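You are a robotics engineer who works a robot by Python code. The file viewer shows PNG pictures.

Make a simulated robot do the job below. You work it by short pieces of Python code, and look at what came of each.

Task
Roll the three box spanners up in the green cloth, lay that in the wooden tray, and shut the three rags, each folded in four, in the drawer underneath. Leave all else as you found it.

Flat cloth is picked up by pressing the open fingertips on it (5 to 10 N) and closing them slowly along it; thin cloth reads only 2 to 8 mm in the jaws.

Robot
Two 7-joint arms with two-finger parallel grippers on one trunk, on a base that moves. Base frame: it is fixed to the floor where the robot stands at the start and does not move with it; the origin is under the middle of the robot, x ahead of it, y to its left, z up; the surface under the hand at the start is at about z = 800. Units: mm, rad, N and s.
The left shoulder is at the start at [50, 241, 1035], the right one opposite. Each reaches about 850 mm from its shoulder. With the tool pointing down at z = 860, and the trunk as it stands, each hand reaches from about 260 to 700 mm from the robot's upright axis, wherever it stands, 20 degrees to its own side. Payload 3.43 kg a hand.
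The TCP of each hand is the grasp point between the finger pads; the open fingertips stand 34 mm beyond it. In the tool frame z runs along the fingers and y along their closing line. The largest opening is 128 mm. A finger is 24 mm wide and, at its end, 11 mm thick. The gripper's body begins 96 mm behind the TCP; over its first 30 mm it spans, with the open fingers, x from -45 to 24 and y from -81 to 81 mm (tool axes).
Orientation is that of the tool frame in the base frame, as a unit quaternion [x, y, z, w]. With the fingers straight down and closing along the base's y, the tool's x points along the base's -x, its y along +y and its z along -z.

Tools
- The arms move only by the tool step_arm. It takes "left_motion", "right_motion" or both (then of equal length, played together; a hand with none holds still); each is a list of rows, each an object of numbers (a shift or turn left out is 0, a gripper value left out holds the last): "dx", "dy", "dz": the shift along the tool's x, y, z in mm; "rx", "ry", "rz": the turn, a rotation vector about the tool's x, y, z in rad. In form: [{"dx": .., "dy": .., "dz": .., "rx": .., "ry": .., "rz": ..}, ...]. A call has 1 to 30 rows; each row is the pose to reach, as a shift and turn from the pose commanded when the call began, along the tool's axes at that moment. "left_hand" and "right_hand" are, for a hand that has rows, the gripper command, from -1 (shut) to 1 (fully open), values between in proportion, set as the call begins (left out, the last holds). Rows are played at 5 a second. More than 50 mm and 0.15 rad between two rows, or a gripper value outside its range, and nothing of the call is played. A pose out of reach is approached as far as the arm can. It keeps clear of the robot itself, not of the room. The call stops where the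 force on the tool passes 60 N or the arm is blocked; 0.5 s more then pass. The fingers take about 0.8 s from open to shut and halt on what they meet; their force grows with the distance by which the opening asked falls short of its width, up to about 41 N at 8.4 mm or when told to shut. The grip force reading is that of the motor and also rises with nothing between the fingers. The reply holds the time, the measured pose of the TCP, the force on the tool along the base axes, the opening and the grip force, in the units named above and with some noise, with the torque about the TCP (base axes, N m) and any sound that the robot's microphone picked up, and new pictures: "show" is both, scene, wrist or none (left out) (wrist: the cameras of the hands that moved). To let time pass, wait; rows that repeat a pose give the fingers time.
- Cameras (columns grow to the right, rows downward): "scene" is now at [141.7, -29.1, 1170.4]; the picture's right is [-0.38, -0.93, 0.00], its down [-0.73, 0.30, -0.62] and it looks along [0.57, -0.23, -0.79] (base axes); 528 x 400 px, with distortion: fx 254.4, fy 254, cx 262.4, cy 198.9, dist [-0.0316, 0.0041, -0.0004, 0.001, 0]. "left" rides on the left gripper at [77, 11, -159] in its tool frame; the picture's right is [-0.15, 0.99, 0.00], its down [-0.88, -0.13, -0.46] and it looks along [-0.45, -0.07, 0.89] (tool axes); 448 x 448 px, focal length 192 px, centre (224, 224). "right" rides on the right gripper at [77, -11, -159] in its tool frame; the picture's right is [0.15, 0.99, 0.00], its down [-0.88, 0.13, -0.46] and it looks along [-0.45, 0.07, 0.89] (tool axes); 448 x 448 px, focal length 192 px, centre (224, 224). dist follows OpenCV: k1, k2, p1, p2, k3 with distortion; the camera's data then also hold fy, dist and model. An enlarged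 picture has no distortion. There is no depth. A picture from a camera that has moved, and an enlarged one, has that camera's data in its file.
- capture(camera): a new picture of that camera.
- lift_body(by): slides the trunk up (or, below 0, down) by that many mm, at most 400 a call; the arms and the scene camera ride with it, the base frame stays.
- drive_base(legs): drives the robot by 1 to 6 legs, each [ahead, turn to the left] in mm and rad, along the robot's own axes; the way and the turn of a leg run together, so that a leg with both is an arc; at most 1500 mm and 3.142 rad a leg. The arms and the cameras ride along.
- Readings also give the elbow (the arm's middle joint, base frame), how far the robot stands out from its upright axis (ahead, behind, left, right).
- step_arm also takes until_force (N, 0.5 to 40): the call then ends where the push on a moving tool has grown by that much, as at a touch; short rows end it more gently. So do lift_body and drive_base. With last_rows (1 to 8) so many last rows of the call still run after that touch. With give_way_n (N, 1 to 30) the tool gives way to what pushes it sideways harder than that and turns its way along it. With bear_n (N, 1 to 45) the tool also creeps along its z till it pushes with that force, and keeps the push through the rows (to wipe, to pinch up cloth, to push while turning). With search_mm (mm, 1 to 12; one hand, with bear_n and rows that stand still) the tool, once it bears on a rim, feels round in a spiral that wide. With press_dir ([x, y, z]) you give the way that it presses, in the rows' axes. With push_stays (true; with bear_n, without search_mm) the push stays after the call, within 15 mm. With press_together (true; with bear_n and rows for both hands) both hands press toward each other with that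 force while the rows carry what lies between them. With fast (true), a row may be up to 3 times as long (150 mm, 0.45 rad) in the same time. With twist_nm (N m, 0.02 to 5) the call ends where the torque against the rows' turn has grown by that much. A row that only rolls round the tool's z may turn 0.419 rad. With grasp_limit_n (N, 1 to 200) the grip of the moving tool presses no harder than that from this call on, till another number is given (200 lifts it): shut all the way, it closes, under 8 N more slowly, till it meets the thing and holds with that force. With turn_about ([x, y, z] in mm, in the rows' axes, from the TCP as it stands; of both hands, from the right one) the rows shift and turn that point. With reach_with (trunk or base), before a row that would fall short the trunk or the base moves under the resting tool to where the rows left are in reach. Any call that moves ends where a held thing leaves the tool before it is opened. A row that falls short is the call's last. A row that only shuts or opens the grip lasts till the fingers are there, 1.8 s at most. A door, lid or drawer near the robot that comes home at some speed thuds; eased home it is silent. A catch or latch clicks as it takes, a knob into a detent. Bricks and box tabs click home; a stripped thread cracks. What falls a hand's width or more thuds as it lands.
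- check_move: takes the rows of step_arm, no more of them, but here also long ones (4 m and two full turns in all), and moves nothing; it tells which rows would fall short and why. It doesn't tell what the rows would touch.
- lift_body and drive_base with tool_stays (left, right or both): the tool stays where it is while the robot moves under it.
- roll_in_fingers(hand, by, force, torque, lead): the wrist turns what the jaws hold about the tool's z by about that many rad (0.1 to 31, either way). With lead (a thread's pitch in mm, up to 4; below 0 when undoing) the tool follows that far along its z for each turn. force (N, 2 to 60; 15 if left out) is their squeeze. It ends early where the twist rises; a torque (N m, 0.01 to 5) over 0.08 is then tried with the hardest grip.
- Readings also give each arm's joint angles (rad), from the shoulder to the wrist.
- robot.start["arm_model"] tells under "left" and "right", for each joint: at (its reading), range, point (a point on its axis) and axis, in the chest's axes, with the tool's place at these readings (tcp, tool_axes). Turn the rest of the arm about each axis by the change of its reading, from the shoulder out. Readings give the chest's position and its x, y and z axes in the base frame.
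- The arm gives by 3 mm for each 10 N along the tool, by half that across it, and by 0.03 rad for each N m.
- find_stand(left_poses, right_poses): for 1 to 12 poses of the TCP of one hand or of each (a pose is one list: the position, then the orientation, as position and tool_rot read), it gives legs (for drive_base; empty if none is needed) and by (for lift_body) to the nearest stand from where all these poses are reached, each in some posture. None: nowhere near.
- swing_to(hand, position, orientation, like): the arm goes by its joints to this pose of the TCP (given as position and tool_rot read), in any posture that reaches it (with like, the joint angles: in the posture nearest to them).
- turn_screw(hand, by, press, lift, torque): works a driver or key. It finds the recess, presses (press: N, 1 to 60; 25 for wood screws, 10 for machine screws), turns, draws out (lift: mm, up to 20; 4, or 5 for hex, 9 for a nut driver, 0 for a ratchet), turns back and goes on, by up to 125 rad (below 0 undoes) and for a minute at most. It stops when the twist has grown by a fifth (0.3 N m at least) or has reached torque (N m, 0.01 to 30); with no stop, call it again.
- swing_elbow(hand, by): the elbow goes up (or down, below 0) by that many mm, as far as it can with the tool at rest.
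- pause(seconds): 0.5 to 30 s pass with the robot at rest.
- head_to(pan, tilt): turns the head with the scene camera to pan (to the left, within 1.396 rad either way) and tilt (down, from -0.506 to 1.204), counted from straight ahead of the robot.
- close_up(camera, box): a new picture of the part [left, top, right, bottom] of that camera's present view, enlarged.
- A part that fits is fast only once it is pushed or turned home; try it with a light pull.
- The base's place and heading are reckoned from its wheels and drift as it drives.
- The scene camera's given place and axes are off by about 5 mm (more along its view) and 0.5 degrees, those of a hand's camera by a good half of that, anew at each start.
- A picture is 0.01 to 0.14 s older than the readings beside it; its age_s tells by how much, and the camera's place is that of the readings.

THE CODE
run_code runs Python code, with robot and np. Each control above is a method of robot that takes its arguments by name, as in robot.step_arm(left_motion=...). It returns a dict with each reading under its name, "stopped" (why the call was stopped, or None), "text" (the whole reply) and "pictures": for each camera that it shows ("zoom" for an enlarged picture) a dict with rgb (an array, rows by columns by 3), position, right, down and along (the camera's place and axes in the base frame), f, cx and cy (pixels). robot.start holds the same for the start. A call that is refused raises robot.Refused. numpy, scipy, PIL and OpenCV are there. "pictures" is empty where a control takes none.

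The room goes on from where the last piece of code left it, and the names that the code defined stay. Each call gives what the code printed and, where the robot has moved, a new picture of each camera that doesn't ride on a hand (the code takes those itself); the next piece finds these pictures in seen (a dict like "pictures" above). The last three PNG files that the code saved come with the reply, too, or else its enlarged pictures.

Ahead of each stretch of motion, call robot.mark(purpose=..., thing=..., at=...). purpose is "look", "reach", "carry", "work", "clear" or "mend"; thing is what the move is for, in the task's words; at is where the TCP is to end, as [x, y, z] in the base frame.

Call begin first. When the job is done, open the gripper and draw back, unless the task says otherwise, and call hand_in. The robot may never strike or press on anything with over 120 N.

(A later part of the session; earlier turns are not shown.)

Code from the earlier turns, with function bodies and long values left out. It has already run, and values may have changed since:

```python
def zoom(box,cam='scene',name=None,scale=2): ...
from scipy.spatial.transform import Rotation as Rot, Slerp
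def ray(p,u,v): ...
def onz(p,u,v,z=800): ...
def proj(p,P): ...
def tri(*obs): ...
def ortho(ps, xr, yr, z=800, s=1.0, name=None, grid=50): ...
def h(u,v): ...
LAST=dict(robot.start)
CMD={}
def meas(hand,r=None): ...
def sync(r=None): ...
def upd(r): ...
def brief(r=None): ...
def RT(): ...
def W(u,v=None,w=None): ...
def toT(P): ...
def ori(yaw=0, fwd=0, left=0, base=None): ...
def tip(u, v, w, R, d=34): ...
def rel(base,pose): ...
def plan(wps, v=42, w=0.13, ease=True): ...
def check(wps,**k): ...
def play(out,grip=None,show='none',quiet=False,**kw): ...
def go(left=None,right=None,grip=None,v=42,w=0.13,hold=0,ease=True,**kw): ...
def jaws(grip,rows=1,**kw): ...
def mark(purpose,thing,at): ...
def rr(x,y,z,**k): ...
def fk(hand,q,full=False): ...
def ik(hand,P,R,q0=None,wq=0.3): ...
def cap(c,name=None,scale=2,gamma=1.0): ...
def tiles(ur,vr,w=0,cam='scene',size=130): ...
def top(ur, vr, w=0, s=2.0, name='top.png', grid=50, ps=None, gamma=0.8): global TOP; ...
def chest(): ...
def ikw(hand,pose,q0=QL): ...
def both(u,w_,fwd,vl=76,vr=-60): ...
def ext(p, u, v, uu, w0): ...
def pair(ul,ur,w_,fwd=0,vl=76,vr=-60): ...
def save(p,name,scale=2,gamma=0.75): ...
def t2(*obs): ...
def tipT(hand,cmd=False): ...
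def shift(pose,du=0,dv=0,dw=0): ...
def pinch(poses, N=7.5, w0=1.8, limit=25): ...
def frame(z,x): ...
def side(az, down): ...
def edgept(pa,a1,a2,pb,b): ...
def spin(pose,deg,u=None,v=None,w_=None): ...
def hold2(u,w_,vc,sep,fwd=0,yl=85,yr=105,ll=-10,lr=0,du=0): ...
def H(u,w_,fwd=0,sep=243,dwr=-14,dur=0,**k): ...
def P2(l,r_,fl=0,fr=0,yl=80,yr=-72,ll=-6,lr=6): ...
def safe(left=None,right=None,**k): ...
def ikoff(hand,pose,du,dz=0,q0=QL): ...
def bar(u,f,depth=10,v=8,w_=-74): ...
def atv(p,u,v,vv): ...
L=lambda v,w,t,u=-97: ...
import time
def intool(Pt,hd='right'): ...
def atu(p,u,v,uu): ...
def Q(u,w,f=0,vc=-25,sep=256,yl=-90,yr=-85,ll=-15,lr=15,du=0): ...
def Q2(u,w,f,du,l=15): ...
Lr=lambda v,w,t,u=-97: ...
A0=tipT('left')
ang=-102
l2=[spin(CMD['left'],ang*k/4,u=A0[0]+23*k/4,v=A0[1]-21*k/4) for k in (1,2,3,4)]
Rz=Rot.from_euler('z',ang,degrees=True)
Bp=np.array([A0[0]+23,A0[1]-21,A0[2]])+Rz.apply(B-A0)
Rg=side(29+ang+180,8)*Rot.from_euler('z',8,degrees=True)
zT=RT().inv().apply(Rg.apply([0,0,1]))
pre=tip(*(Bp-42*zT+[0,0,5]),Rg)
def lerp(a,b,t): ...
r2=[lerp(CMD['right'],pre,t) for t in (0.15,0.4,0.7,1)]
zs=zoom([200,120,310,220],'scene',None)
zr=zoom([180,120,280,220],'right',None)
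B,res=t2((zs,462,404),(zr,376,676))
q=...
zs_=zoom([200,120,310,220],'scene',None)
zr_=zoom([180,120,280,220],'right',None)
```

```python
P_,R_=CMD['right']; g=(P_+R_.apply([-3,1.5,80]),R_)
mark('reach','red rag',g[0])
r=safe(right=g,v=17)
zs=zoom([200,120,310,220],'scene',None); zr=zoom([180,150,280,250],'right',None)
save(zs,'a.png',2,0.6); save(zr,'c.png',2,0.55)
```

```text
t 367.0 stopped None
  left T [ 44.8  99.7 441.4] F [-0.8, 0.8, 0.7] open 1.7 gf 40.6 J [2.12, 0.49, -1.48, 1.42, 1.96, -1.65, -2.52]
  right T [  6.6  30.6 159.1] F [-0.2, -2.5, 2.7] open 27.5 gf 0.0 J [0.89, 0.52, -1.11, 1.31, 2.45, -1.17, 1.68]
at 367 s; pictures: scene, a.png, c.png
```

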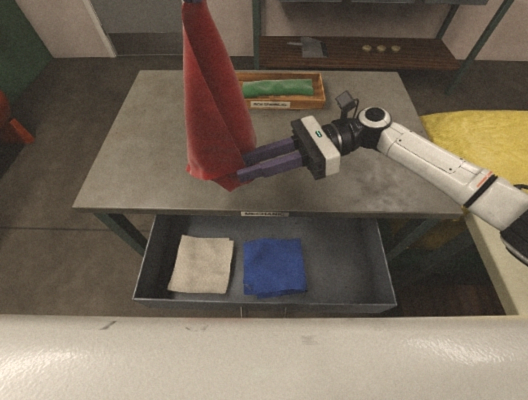

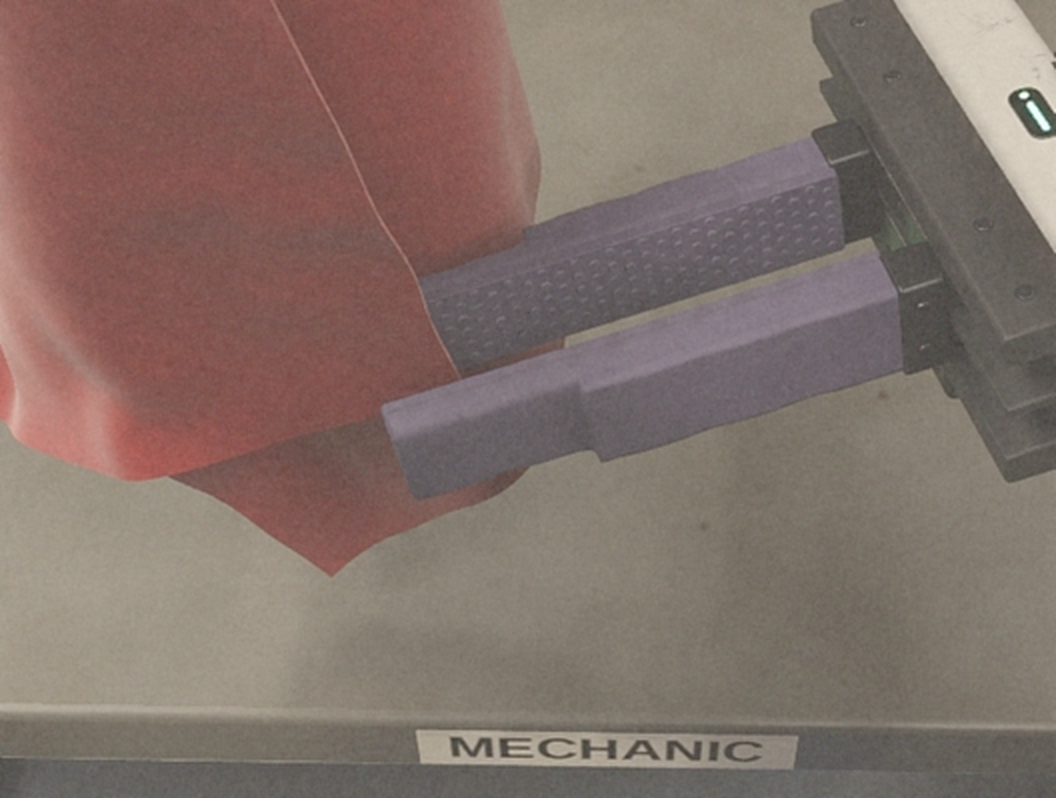

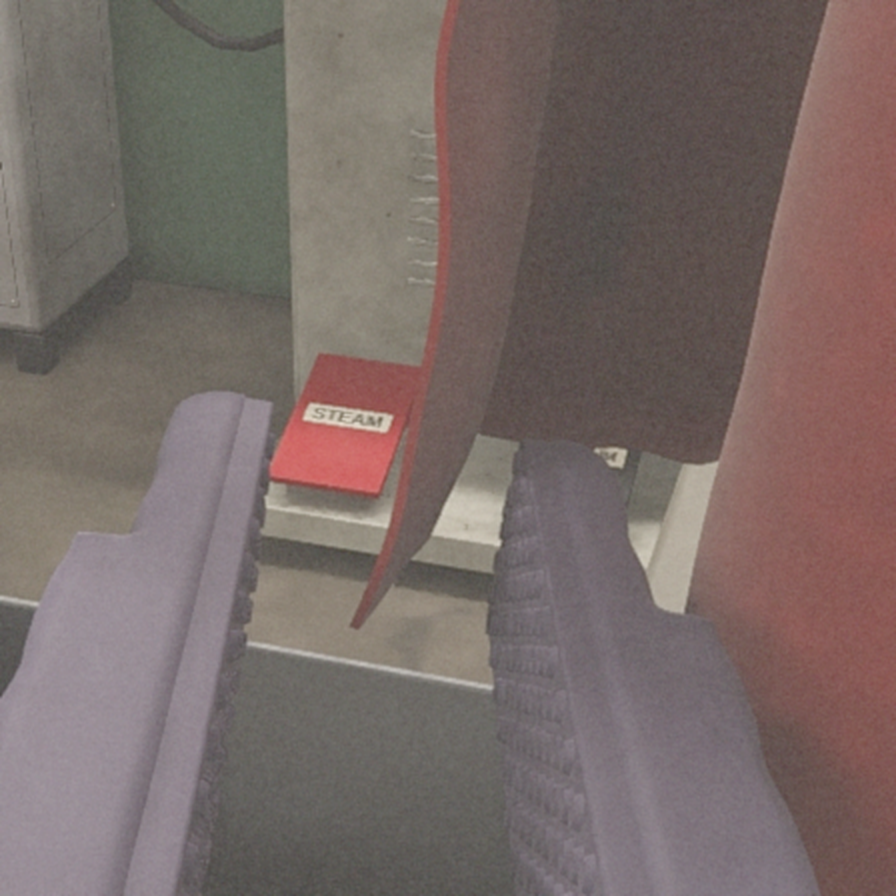

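```python
Lp=[tip(42,94,405,ori(yaw=-170,left=-14,fwd=8)),tip(28,96,372,ori(yaw=-130,left=-15,fwd=3)),tip(10,99,315,ori(yaw=-92,left=-15))]
Rp=[tip(4,-20,200,side(105,30)*Rot.from_euler('z',5,degrees=True)),tip(8,-95,248,side(102,52)),tip(10,-149,315,ori(yaw=-84,left=15))]
t=check({'left':Lp,'right':Rp}); print(t); assert t.startswith('every')
mark('work','red rag',Rp[-1][0])
r=jaws({'right':0},quiet=True); print(r['right_opening'],r['right_gripper_force']); assert r['right_opening']>1.0
r=go(left=Lp,right=Rp,v=26,w=0.12)
time.sleep(1.5)
p=cap('scene','s.png'); zl=zoom([160,80,290,230],'left',None); save(zl,'b.png',2,0.7)
zs=zoom([190,130,370,215],'scene',None); save(zs,'a.png',2,0.6)
```

```text
every row is in reach
2.0 41.3
t 372.0 stopped None
  left T [ 11.7 109.6 347.4] F [0.3, 0.3, -0.5] open 1.7 gf 41.3 J [2.15, 0.58, -1.81, 1.59, 2.21, -1.44, -0.67]
  right T [  10.4 -158.6  348.6] F [-0.1, 2.0, -1.8] open 2.0 gf 40.7 J [1.79, 0.78, -1.3, 1.67, 1.94, -1.76, 2.49]
at 375 s; pictures: scene, s.png, b.png, a.png
```

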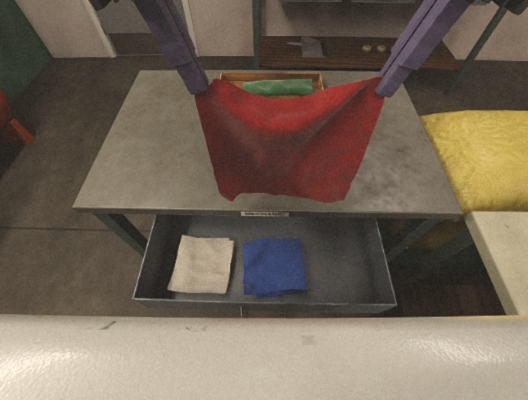

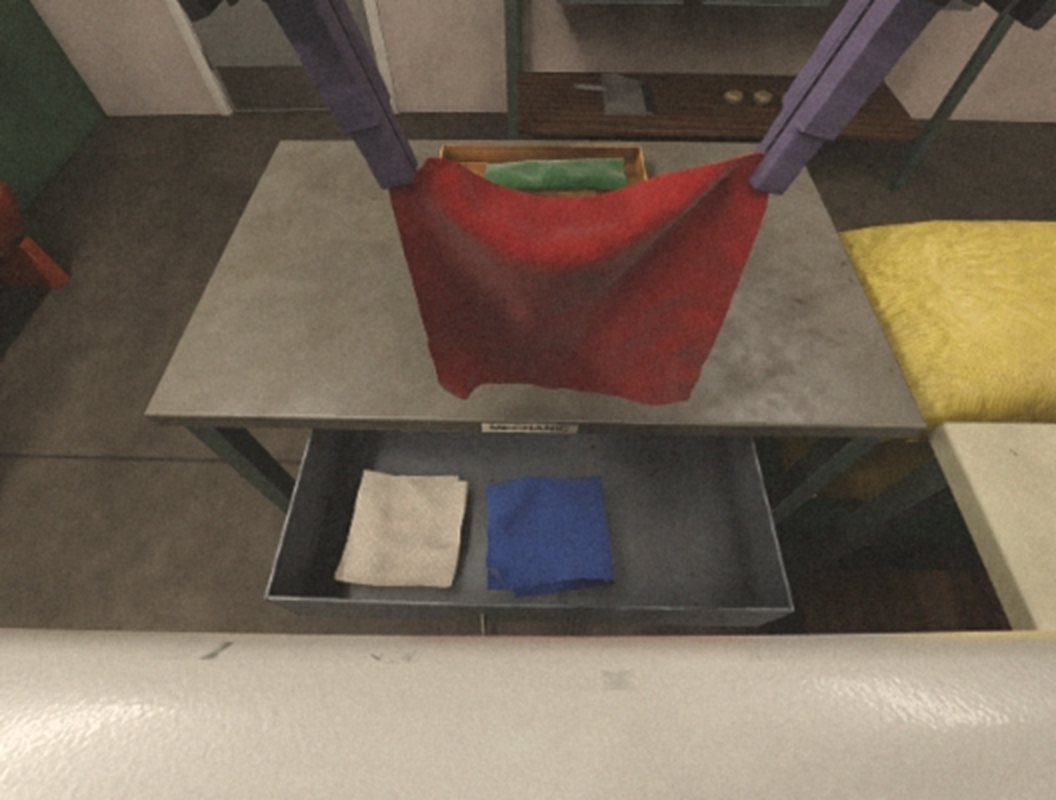

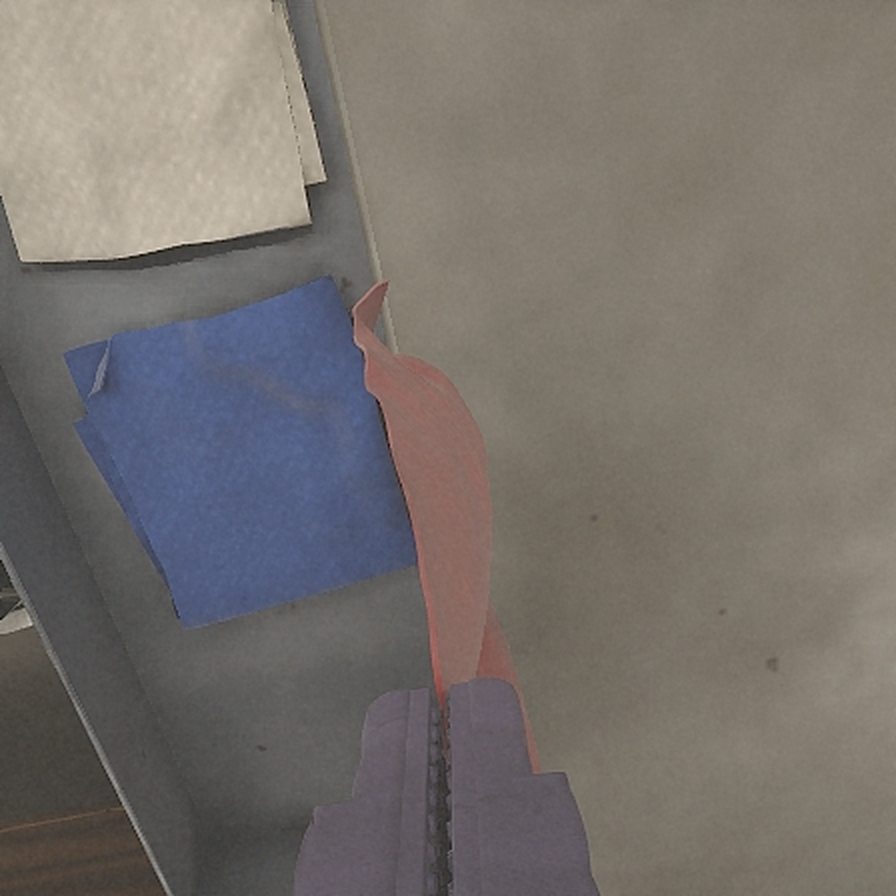

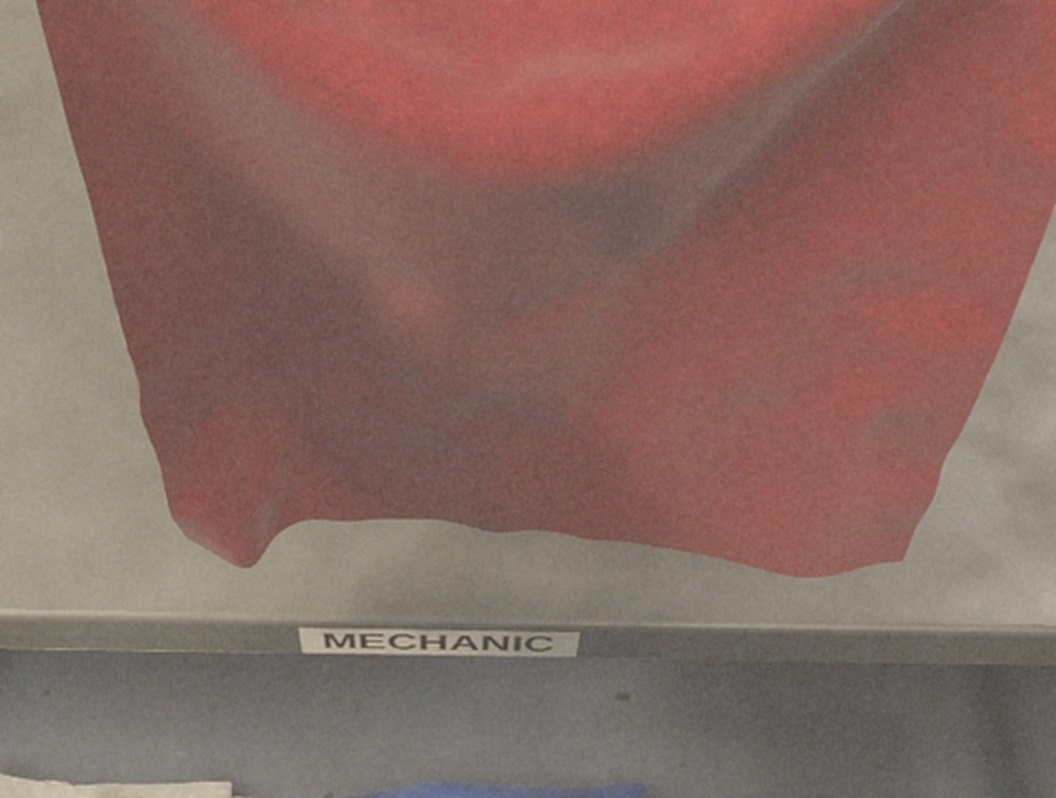

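```python
print('B',t2((zs,180,530),(zl,387,282)))
zs2=zoom([180,55,400,130],'scene',None); save(zs2,'a.png',2,0.6); zr=cap('right','c.png')
```

```text
B (array([  7.6, 108.3,  51.2]), array([1.2, 1.2]))
at 375 s; pictures: a.png, c.png
```

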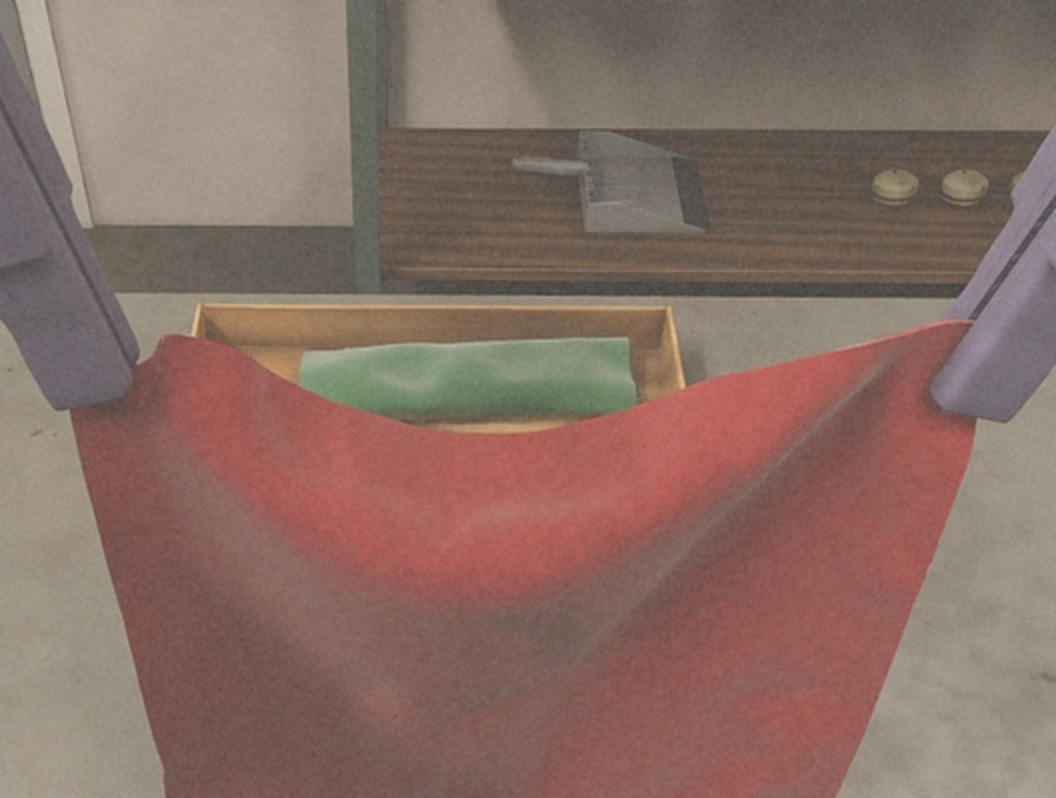

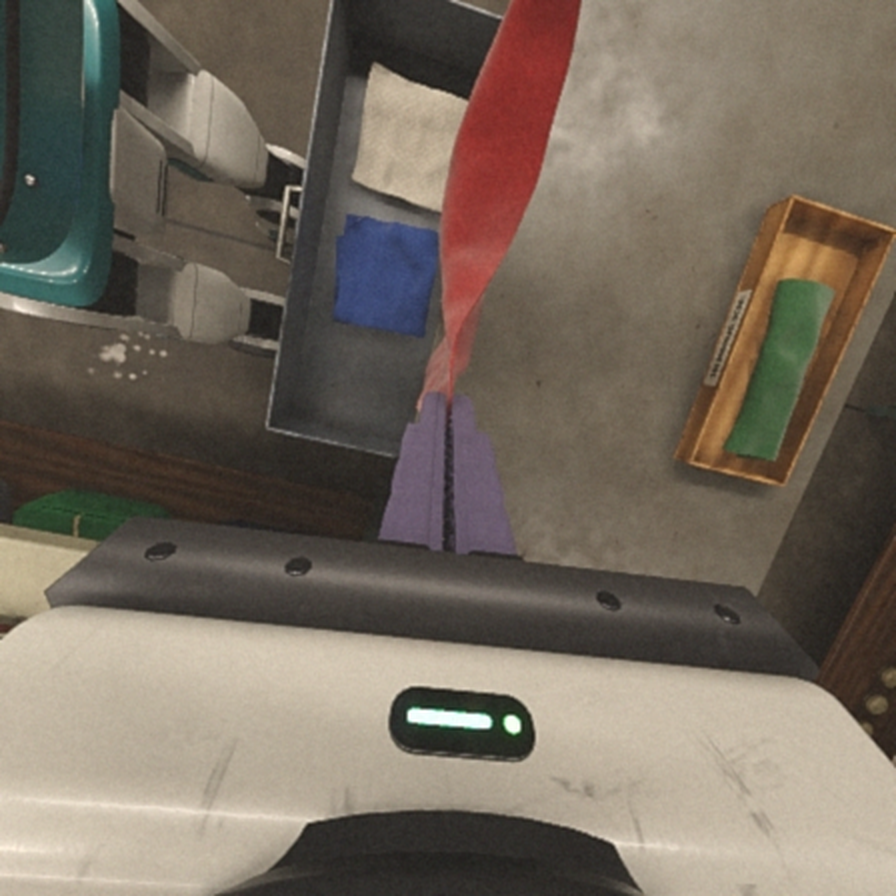

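```python
Q3=lambda u,w,f,sep=260: Q(u,w,f,sep=sep)
pts=[Q3(-22,292,0,256),Q3(-32,268,0),Q3(10,258,2),Q3(70,234,7),Q3(145,190,15),Q3(220,144,25)]
mark('work','red rag',pts[-1][1][0])
r=safe(left=[a for a,b in pts],right=[b for a,b in pts],v=19,w=0.1)
top((-40,200),(-220,170),w=1.5,s=2.4,name='t.png')
zl=cap('left','b.png')
```

```text
t 379.1 stopped None
  left T [207.3 114.1 173. ] F [0.8, 0.6, -0.9] open 1.7 gf 41.4 J [1.77, 0.42, -1.97, 1.26, 1.72, -0.83, -0.75]
  right T [ 206.3 -163.2  173.8] F [-1.2, 0.8, -0.4] open 1.7 gf 41.1 J [1.47, 0.66, -1.46, 1.37, 1.39, -1.1, 2.23]
at 379 s; pictures: scene, t.png, b.png
```

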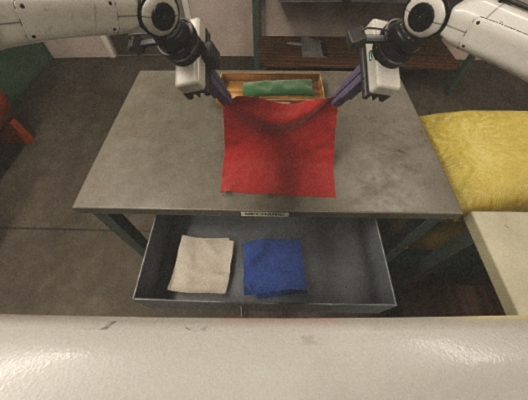

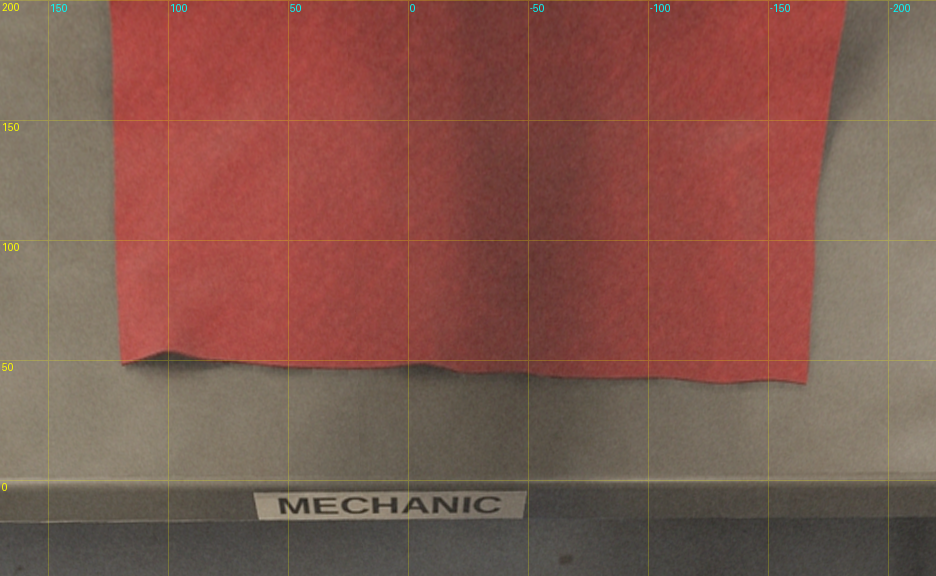

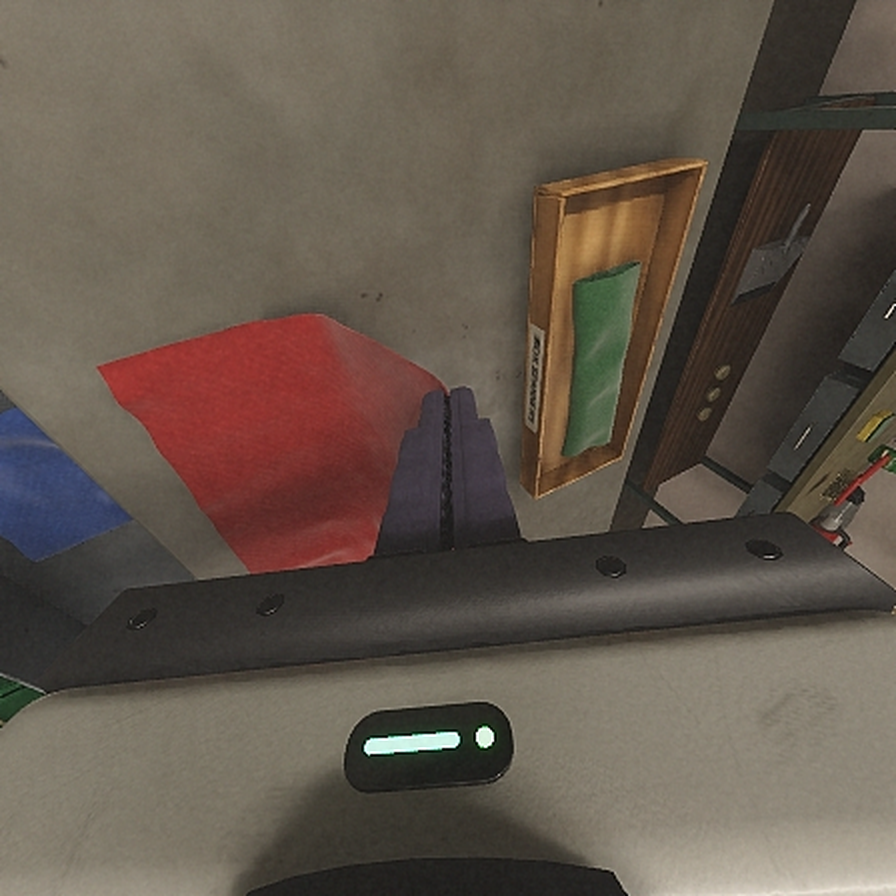

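```python
def Q4(u,w,f,du,l=15): return Q(u,w,f,vc=-23,sep=258,ll=-l,lr=l,du=du,yl=-91,yr=-88)
fold=[Q4(200,124,25,1),Q4(158,110,25,2),Q4(115,82,26,3),Q4(81,44,28,4,13),Q4(64,12.5,30,5,12)]
mark('work','red rag',fold[-1][1][0])
r=safe(left=[a for a,b in fold],right=[b for a,b in fold],v=20,w=0.1)
top((0,240),(-220,170),w=1.5,s=2.4,name='t.png')
zl=zoom([130,110,290,270],'left','b.png'); zr=zoom([140,110,300,270],'right','c.png')
```

```text
t 382.3 stopped None
  left T [ 52.7 112.9  40.6] F [1.7, 0.2, -1.3] open 1.7 gf 41.3 J [1.65, 0.56, -2.2, 1.93, 0.74, -0.78, 0.22]
  right T [  42.5 -158.4   41.5] F [-0.2, -0.7, 1.1] open 1.7 gf 41.0 J [1.12, 0.93, -1.57, 2.05, 0.69, -1.02, 2.9]
at 382 s; pictures: scene, t.png, b.png, c.png
```

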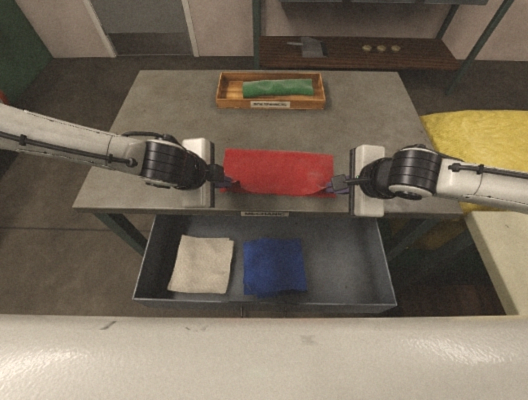

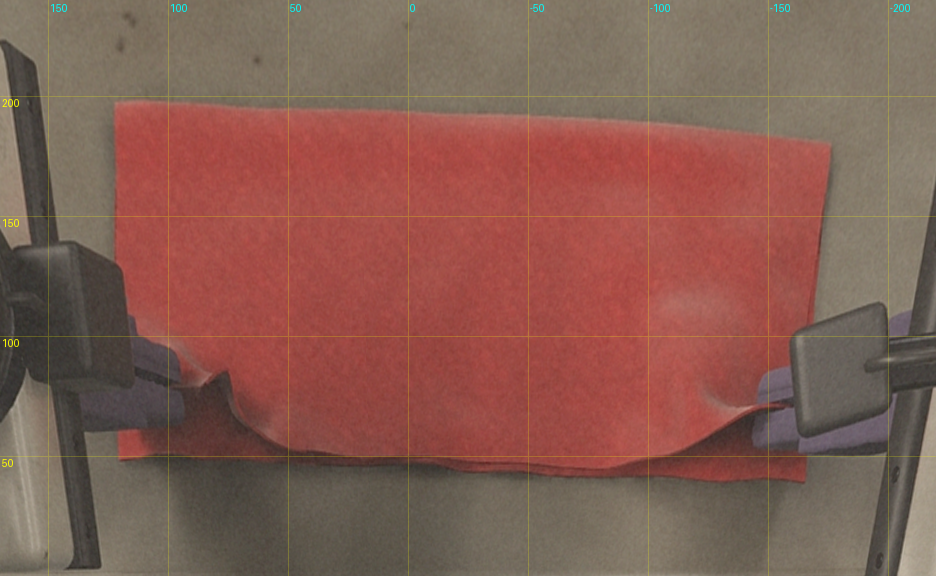

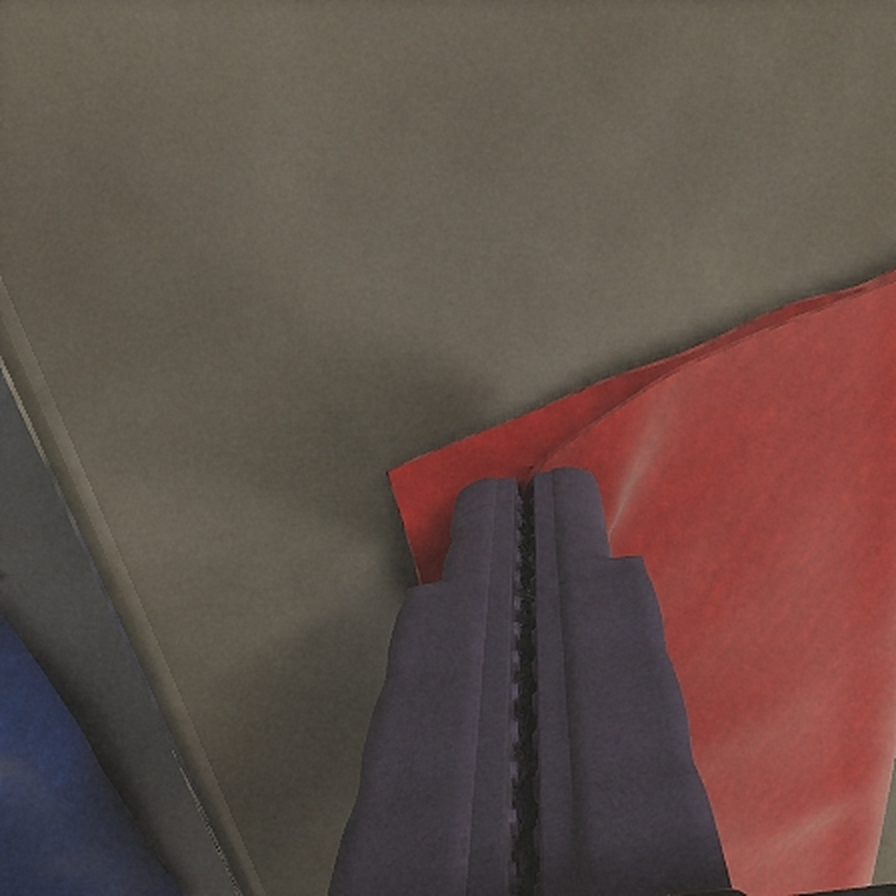

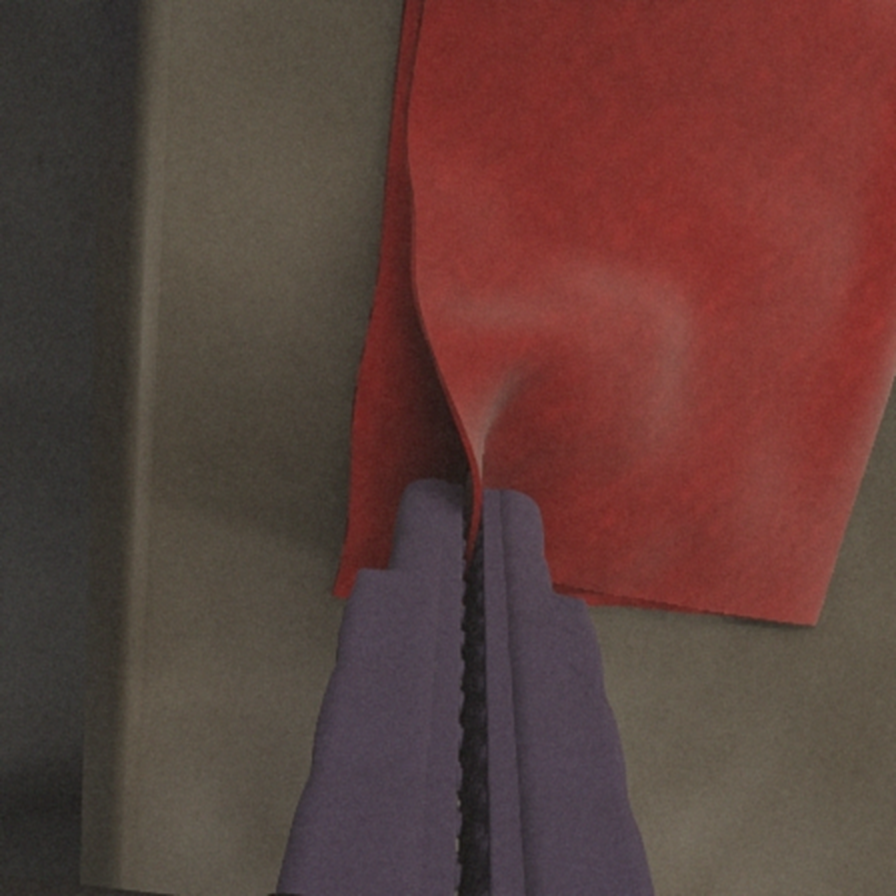

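```python
l0,r0=CMD['left'],CMD['right']
lw=[shift(l0,-30,12,6),tip(25,150,50,ori(yaw=-80,fwd=20,left=-8))]
rw=[shift(r0,-30,-12,6),tip(35,-160,55,ori(yaw=-65,fwd=20,left=8))]
lw2=[tip(-5,195,85,ori(yaw=-72,fwd=12,left=-5)),tip(-30,230,105,ori(yaw=-66,fwd=8,left=-3))]
rw2=[tip(85,-105,62,ori(yaw=-28,fwd=8,left=3)),tip(116,-23,40,ori(yaw=-2))]
print(check({'left':[shift(l0,0,0,3)]+lw+lw2,'right':[shift(r0,0,0,3)]+rw+rw2}))
mark('clear','red rag',rw[0][0])
r=play({'left':[shift(l0,0,0,1.5),shift(l0,-1,0,3),shift(l0,-2,0,3.5)],'right':[shift(r0,0,0,1.5),shift(r0,-1,0,3),shift(r0,-2,0,3.5)]},{'left':15,'right':15},quiet=True)
r=safe(left=lw,right=rw,v=16,w=0.1,quiet=True)
top((0,240),(-220,170),w=1.5,s=2.4,name='t.png')
mark('reach','red rag',rw2[-1][0])
r=safe(left=lw2,right=rw2,v=34,grip={'right':80})
zs=zoom([205,135,345,205],'scene',None); save(zs,'a.png',2,0.6)
zr=cap('right','c.png',gamma=0.7)
```

```text
every row is in reach
t 387.7 stopped None
  left T [-32.6 232.8 137.7] F [1.0, 0.0, -0.3] open 15.0 gf 0.0 J [1.96, 0.93, -2.13, 2.1, 1.56, -1.14, -0.05]
  right T [115.7 -22.3  74. ] F [1.0, 0.0, 0.6] open 79.9 gf 0.2 J [1.4, 0.12, -1.56, 0.99, 1.44, -1.47, 0.94]
at 388 s; pictures: scene, t.png, a.png, c.png
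```

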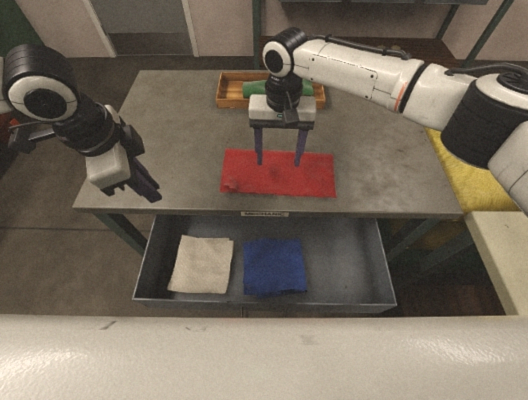

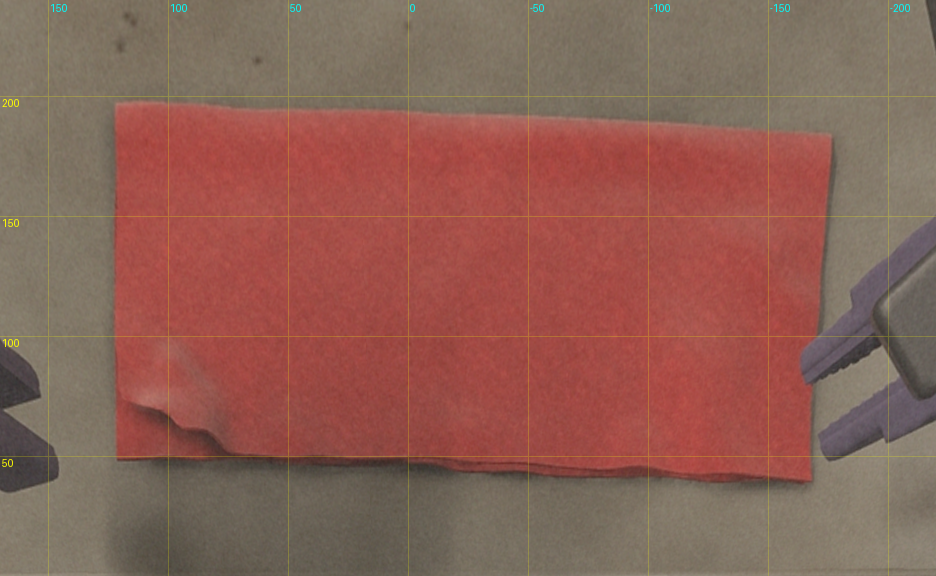

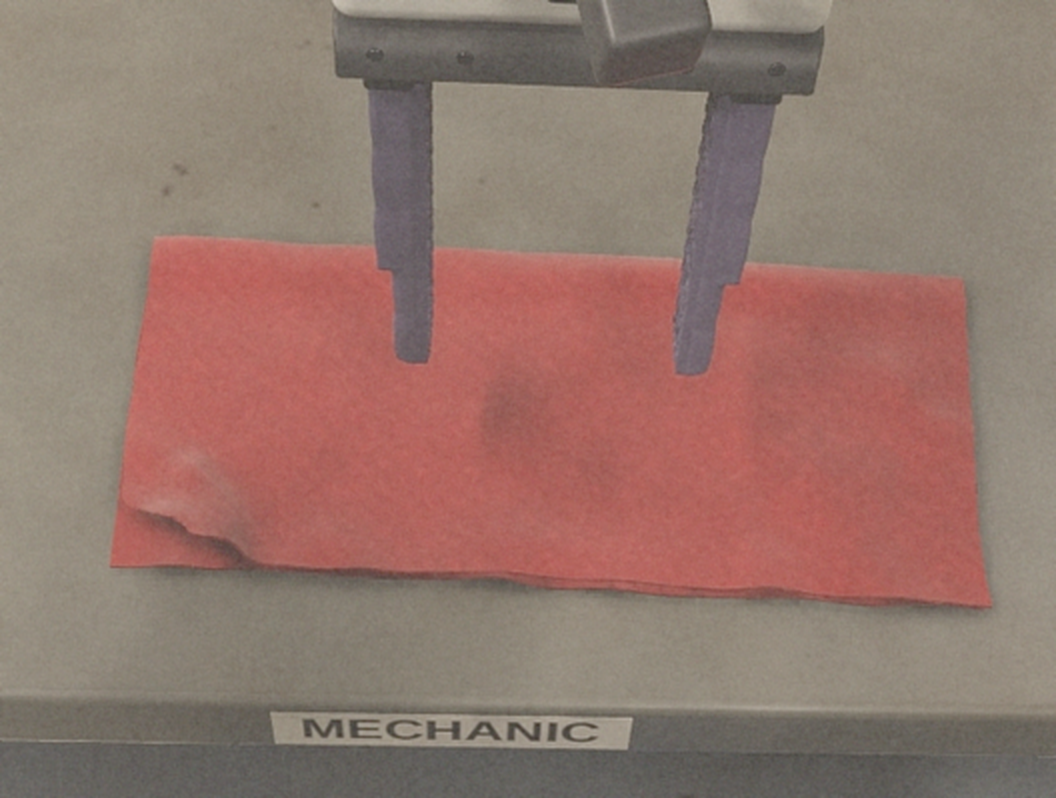

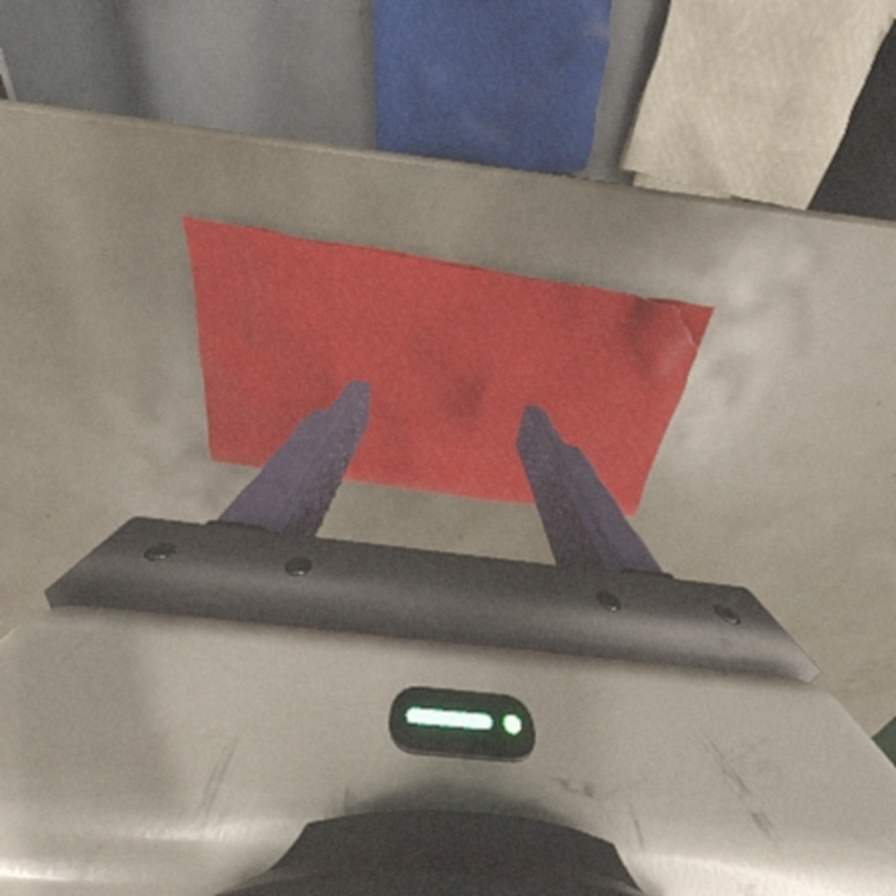

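```python
C=np.array([toT(onz(zr,*h(*q),w_+800)) for q,w_ in [((184,217),2),((713,307),2),((636,514),5),((211,459),6)]])
S=np.array([toT(onz(zs,*h(*q),w_+800)) for q,w_ in [((991,607),2),((111,567),2),((154,237),5),((964,279),6)]])
print(np.round(C,1)); print(np.round(S,1)); print(C.mean(0),S.mean(0))
M=(C.mean(0)+S.mean(0))/2
yw=np.mean([np.degrees(np.arctan2(-(X[1]-X[0])[0],(X[1]-X[0])[1])) for X in (C,S)]+[np.degrees(np.arctan2(-(X[2]-X[3])[0],(X[2]-X[3])[1])) for X in (C,S)]); print(M,yw)
pM=tip(M[0]-1,M[1],0,ori(yaw=yw))
mark('reach','red rag',pM[0])
r=safe(right=[shift(pM,dw=16),shift(pM,dw=6)],v=20,quiet=True)
print(r['right_contact_force'],r['right_moment'],tipT('right'))
r=go(right=shift(pM,dw=-1.8),v=5,hold=1,quiet=True); print(r['right_contact_force'],r['right_moment'],tipT('right'))
```

```text
[[  38.1 -167.5    2. ]
 [  50.1  122.8    2. ]
 [ 193.5  125.2    5. ]
 [ 179.8 -175.1    6. ]]
[[  39.5 -167.4    2. ]
 [  48.3  120.9    2. ]
 [ 193.7  121.4    5. ]
 [ 179.1 -175.2    6. ]]
[115.4 -23.6   3.7] [115.1 -25.1   3.7]
[115.3 -24.4   3.7] -2.3845492640956785
[-1.6, 0.0, 2.1] [-0.01, -0.42, -0.03] [114.6 -24.3   6.2]
[-1.9, -0.2, 7.4] [-0.07, -0.25, -0.14] [114.9 -24.3   2. ]
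at 390 s; pictures: scene
```

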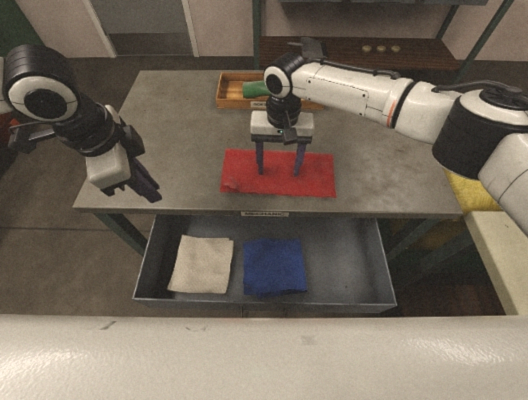

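```python
mark('work','red rag',pM[0])
CMD['right']=shift(CMD['right'],dw=-0.4)
for o in (66,50):
    r=jaws({'right':o},quiet=True); print(o,r['right_opening'],r['right_contact_force'],r['right_moment'])
zs=zoom([215,135,345,210],'scene',None); save(zs,'a.png',2,0.6)
zr=zoom([150,100,300,250],'right',None); save(zr,'c.png',2,0.6)
```

```text
66 65.3 [-1.7, 0.0, 7.2] [-0.02, -0.25, -0.13]
50 49.6 [-0.1, 0.3, 6.8] [-0.06, -0.06, -0.02]
at 391 s; pictures: scene, a.png, c.png
```

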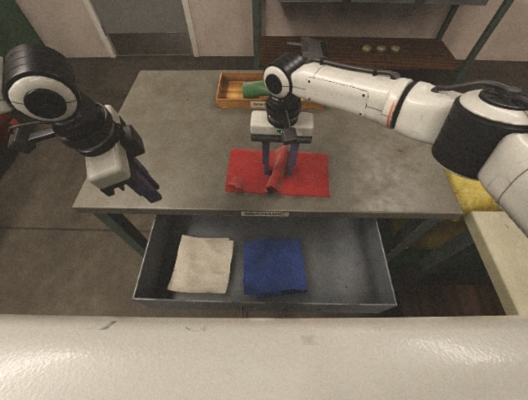

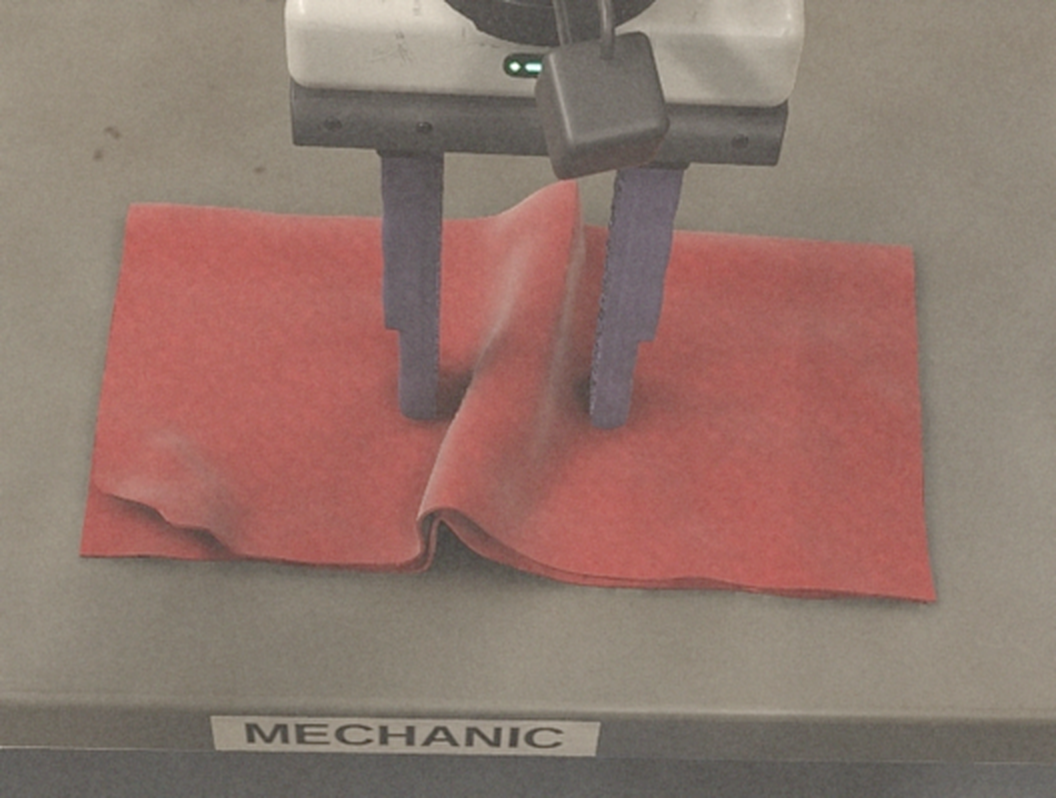

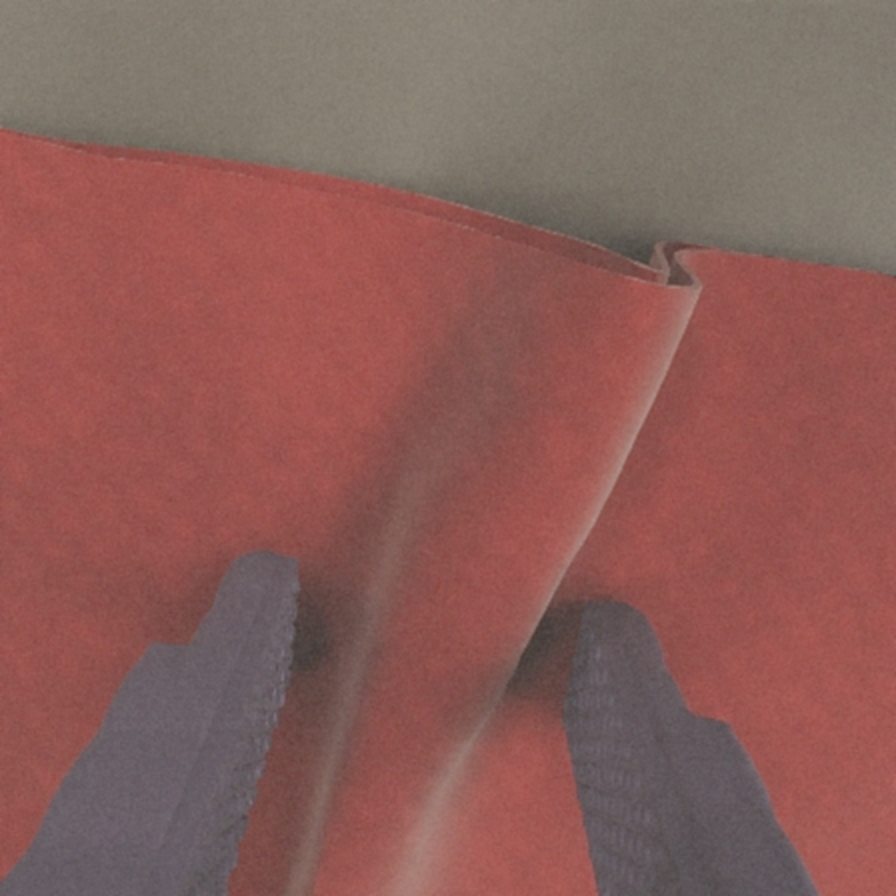

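```python
for o in (33,17,0):
    r=jaws({'right':o},quiet=True); print(o,r['right_opening'],r['right_gripper_force'],r['right_contact_force'])
zs=zoom([215,135,345,210],'scene',None); save(zs,'a.png',2,0.6)
zr=zoom([150,100,300,250],'right',None); save(zr,'c.png',2,0.6)
```

```text
33 31.6 0.4 [-0.3, 0.5, 6.8]
17 17.0 0.3 [0.4, 0.0, 6.8]
0 3.4 41.1 [-0.2, -0.1, 6.8]
at 395 s; pictures: scene, a.png, c.png
```

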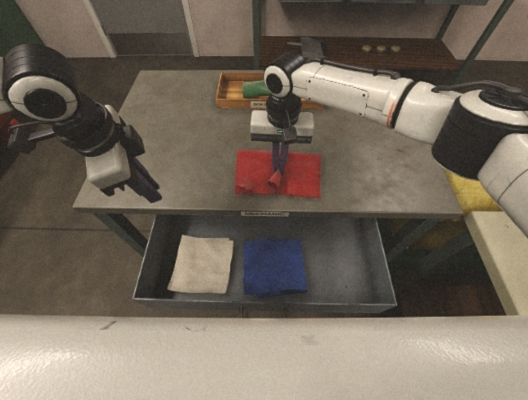

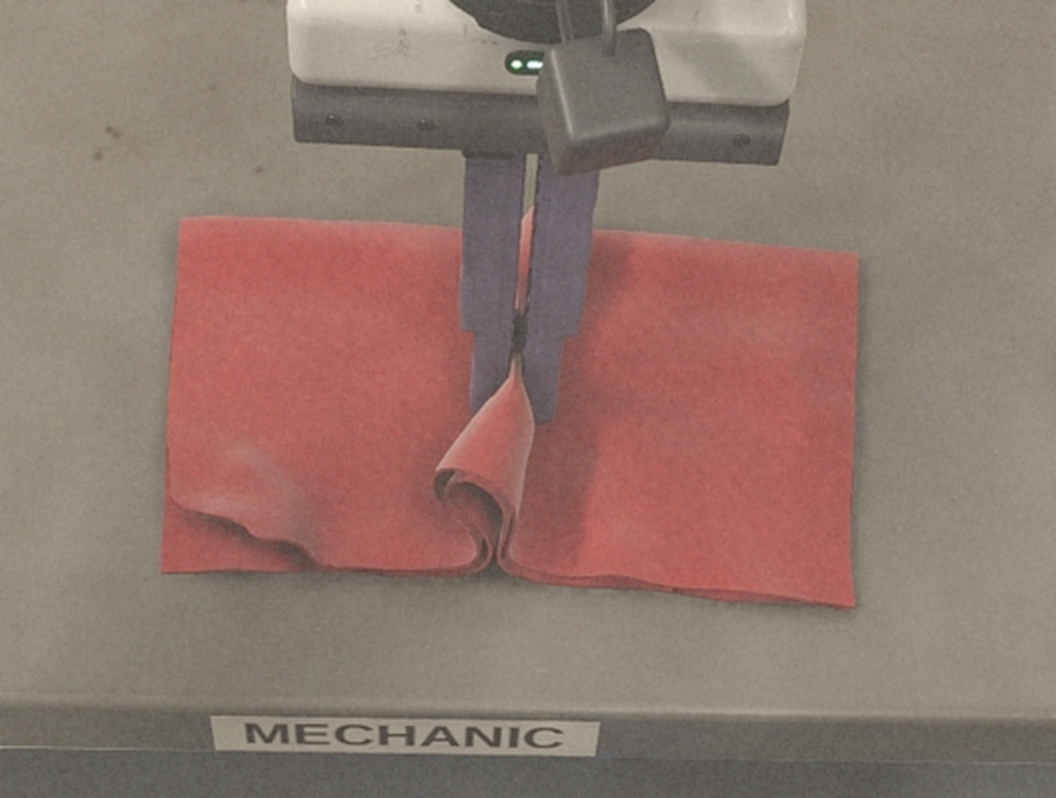

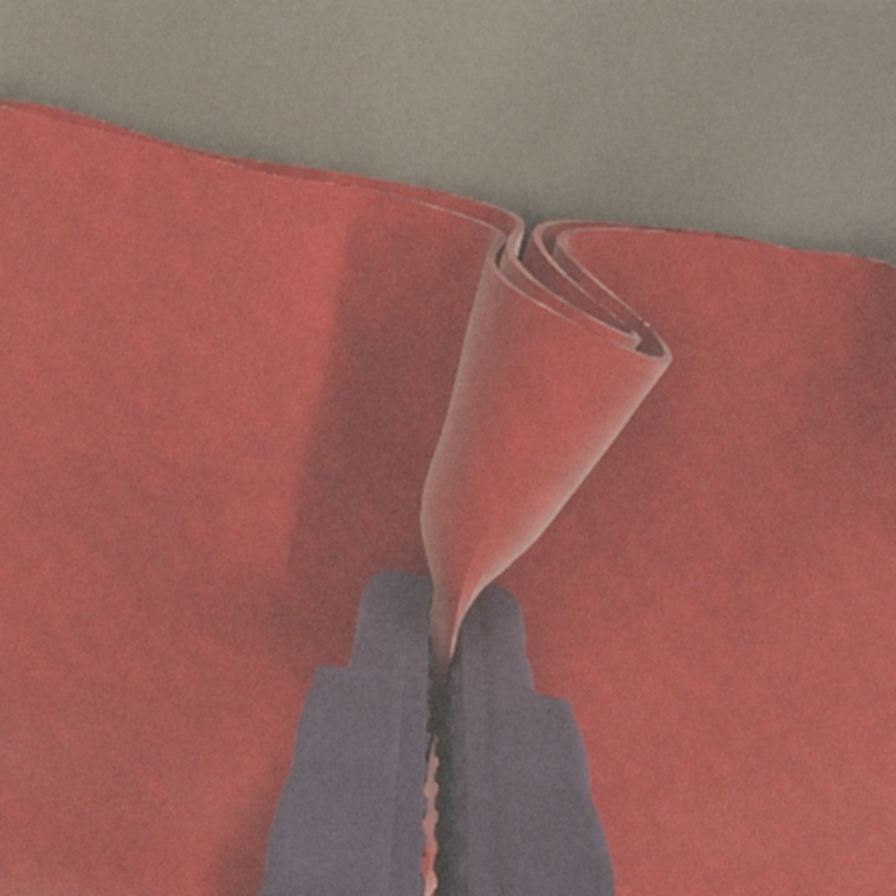

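```python
up=[shift(CMD['right'],dw=70),shift(CMD['right'],dw=140,du=-6),tip(30,-130,165,ori(yaw=-1)),Lr(-240,130,0,-90)]
mark('carry','red rag',Lr(-146,-116,45,-100)[0])
r=safe(right=up,v=26,w=0.1)
time.sleep(1)
zs=zoom([320,150,470,290],'scene',None); save(zs,'a.png',2,0.5); zr=zoom([150,100,320,270],'right',None); save(zr,'c.png',2,0.5)
```

```text
t 398.7 stopped None
  left T [-33.  232.8 138.1] F [0.7, -0.1, -0.8] open 15.0 gf 0.1 J [1.97, 0.93, -2.13, 2.1, 1.56, -1.14, -0.05]
  right T [ -89.8 -240.5  164.5] F [1.2, 3.0, -0.1] open 3.4 gf 40.5 J [1.51, 1.13, -1.48, 2.25, 1.57, -1.61, 1.14]
at 400 s; pictures: scene, a.png, c.png
```

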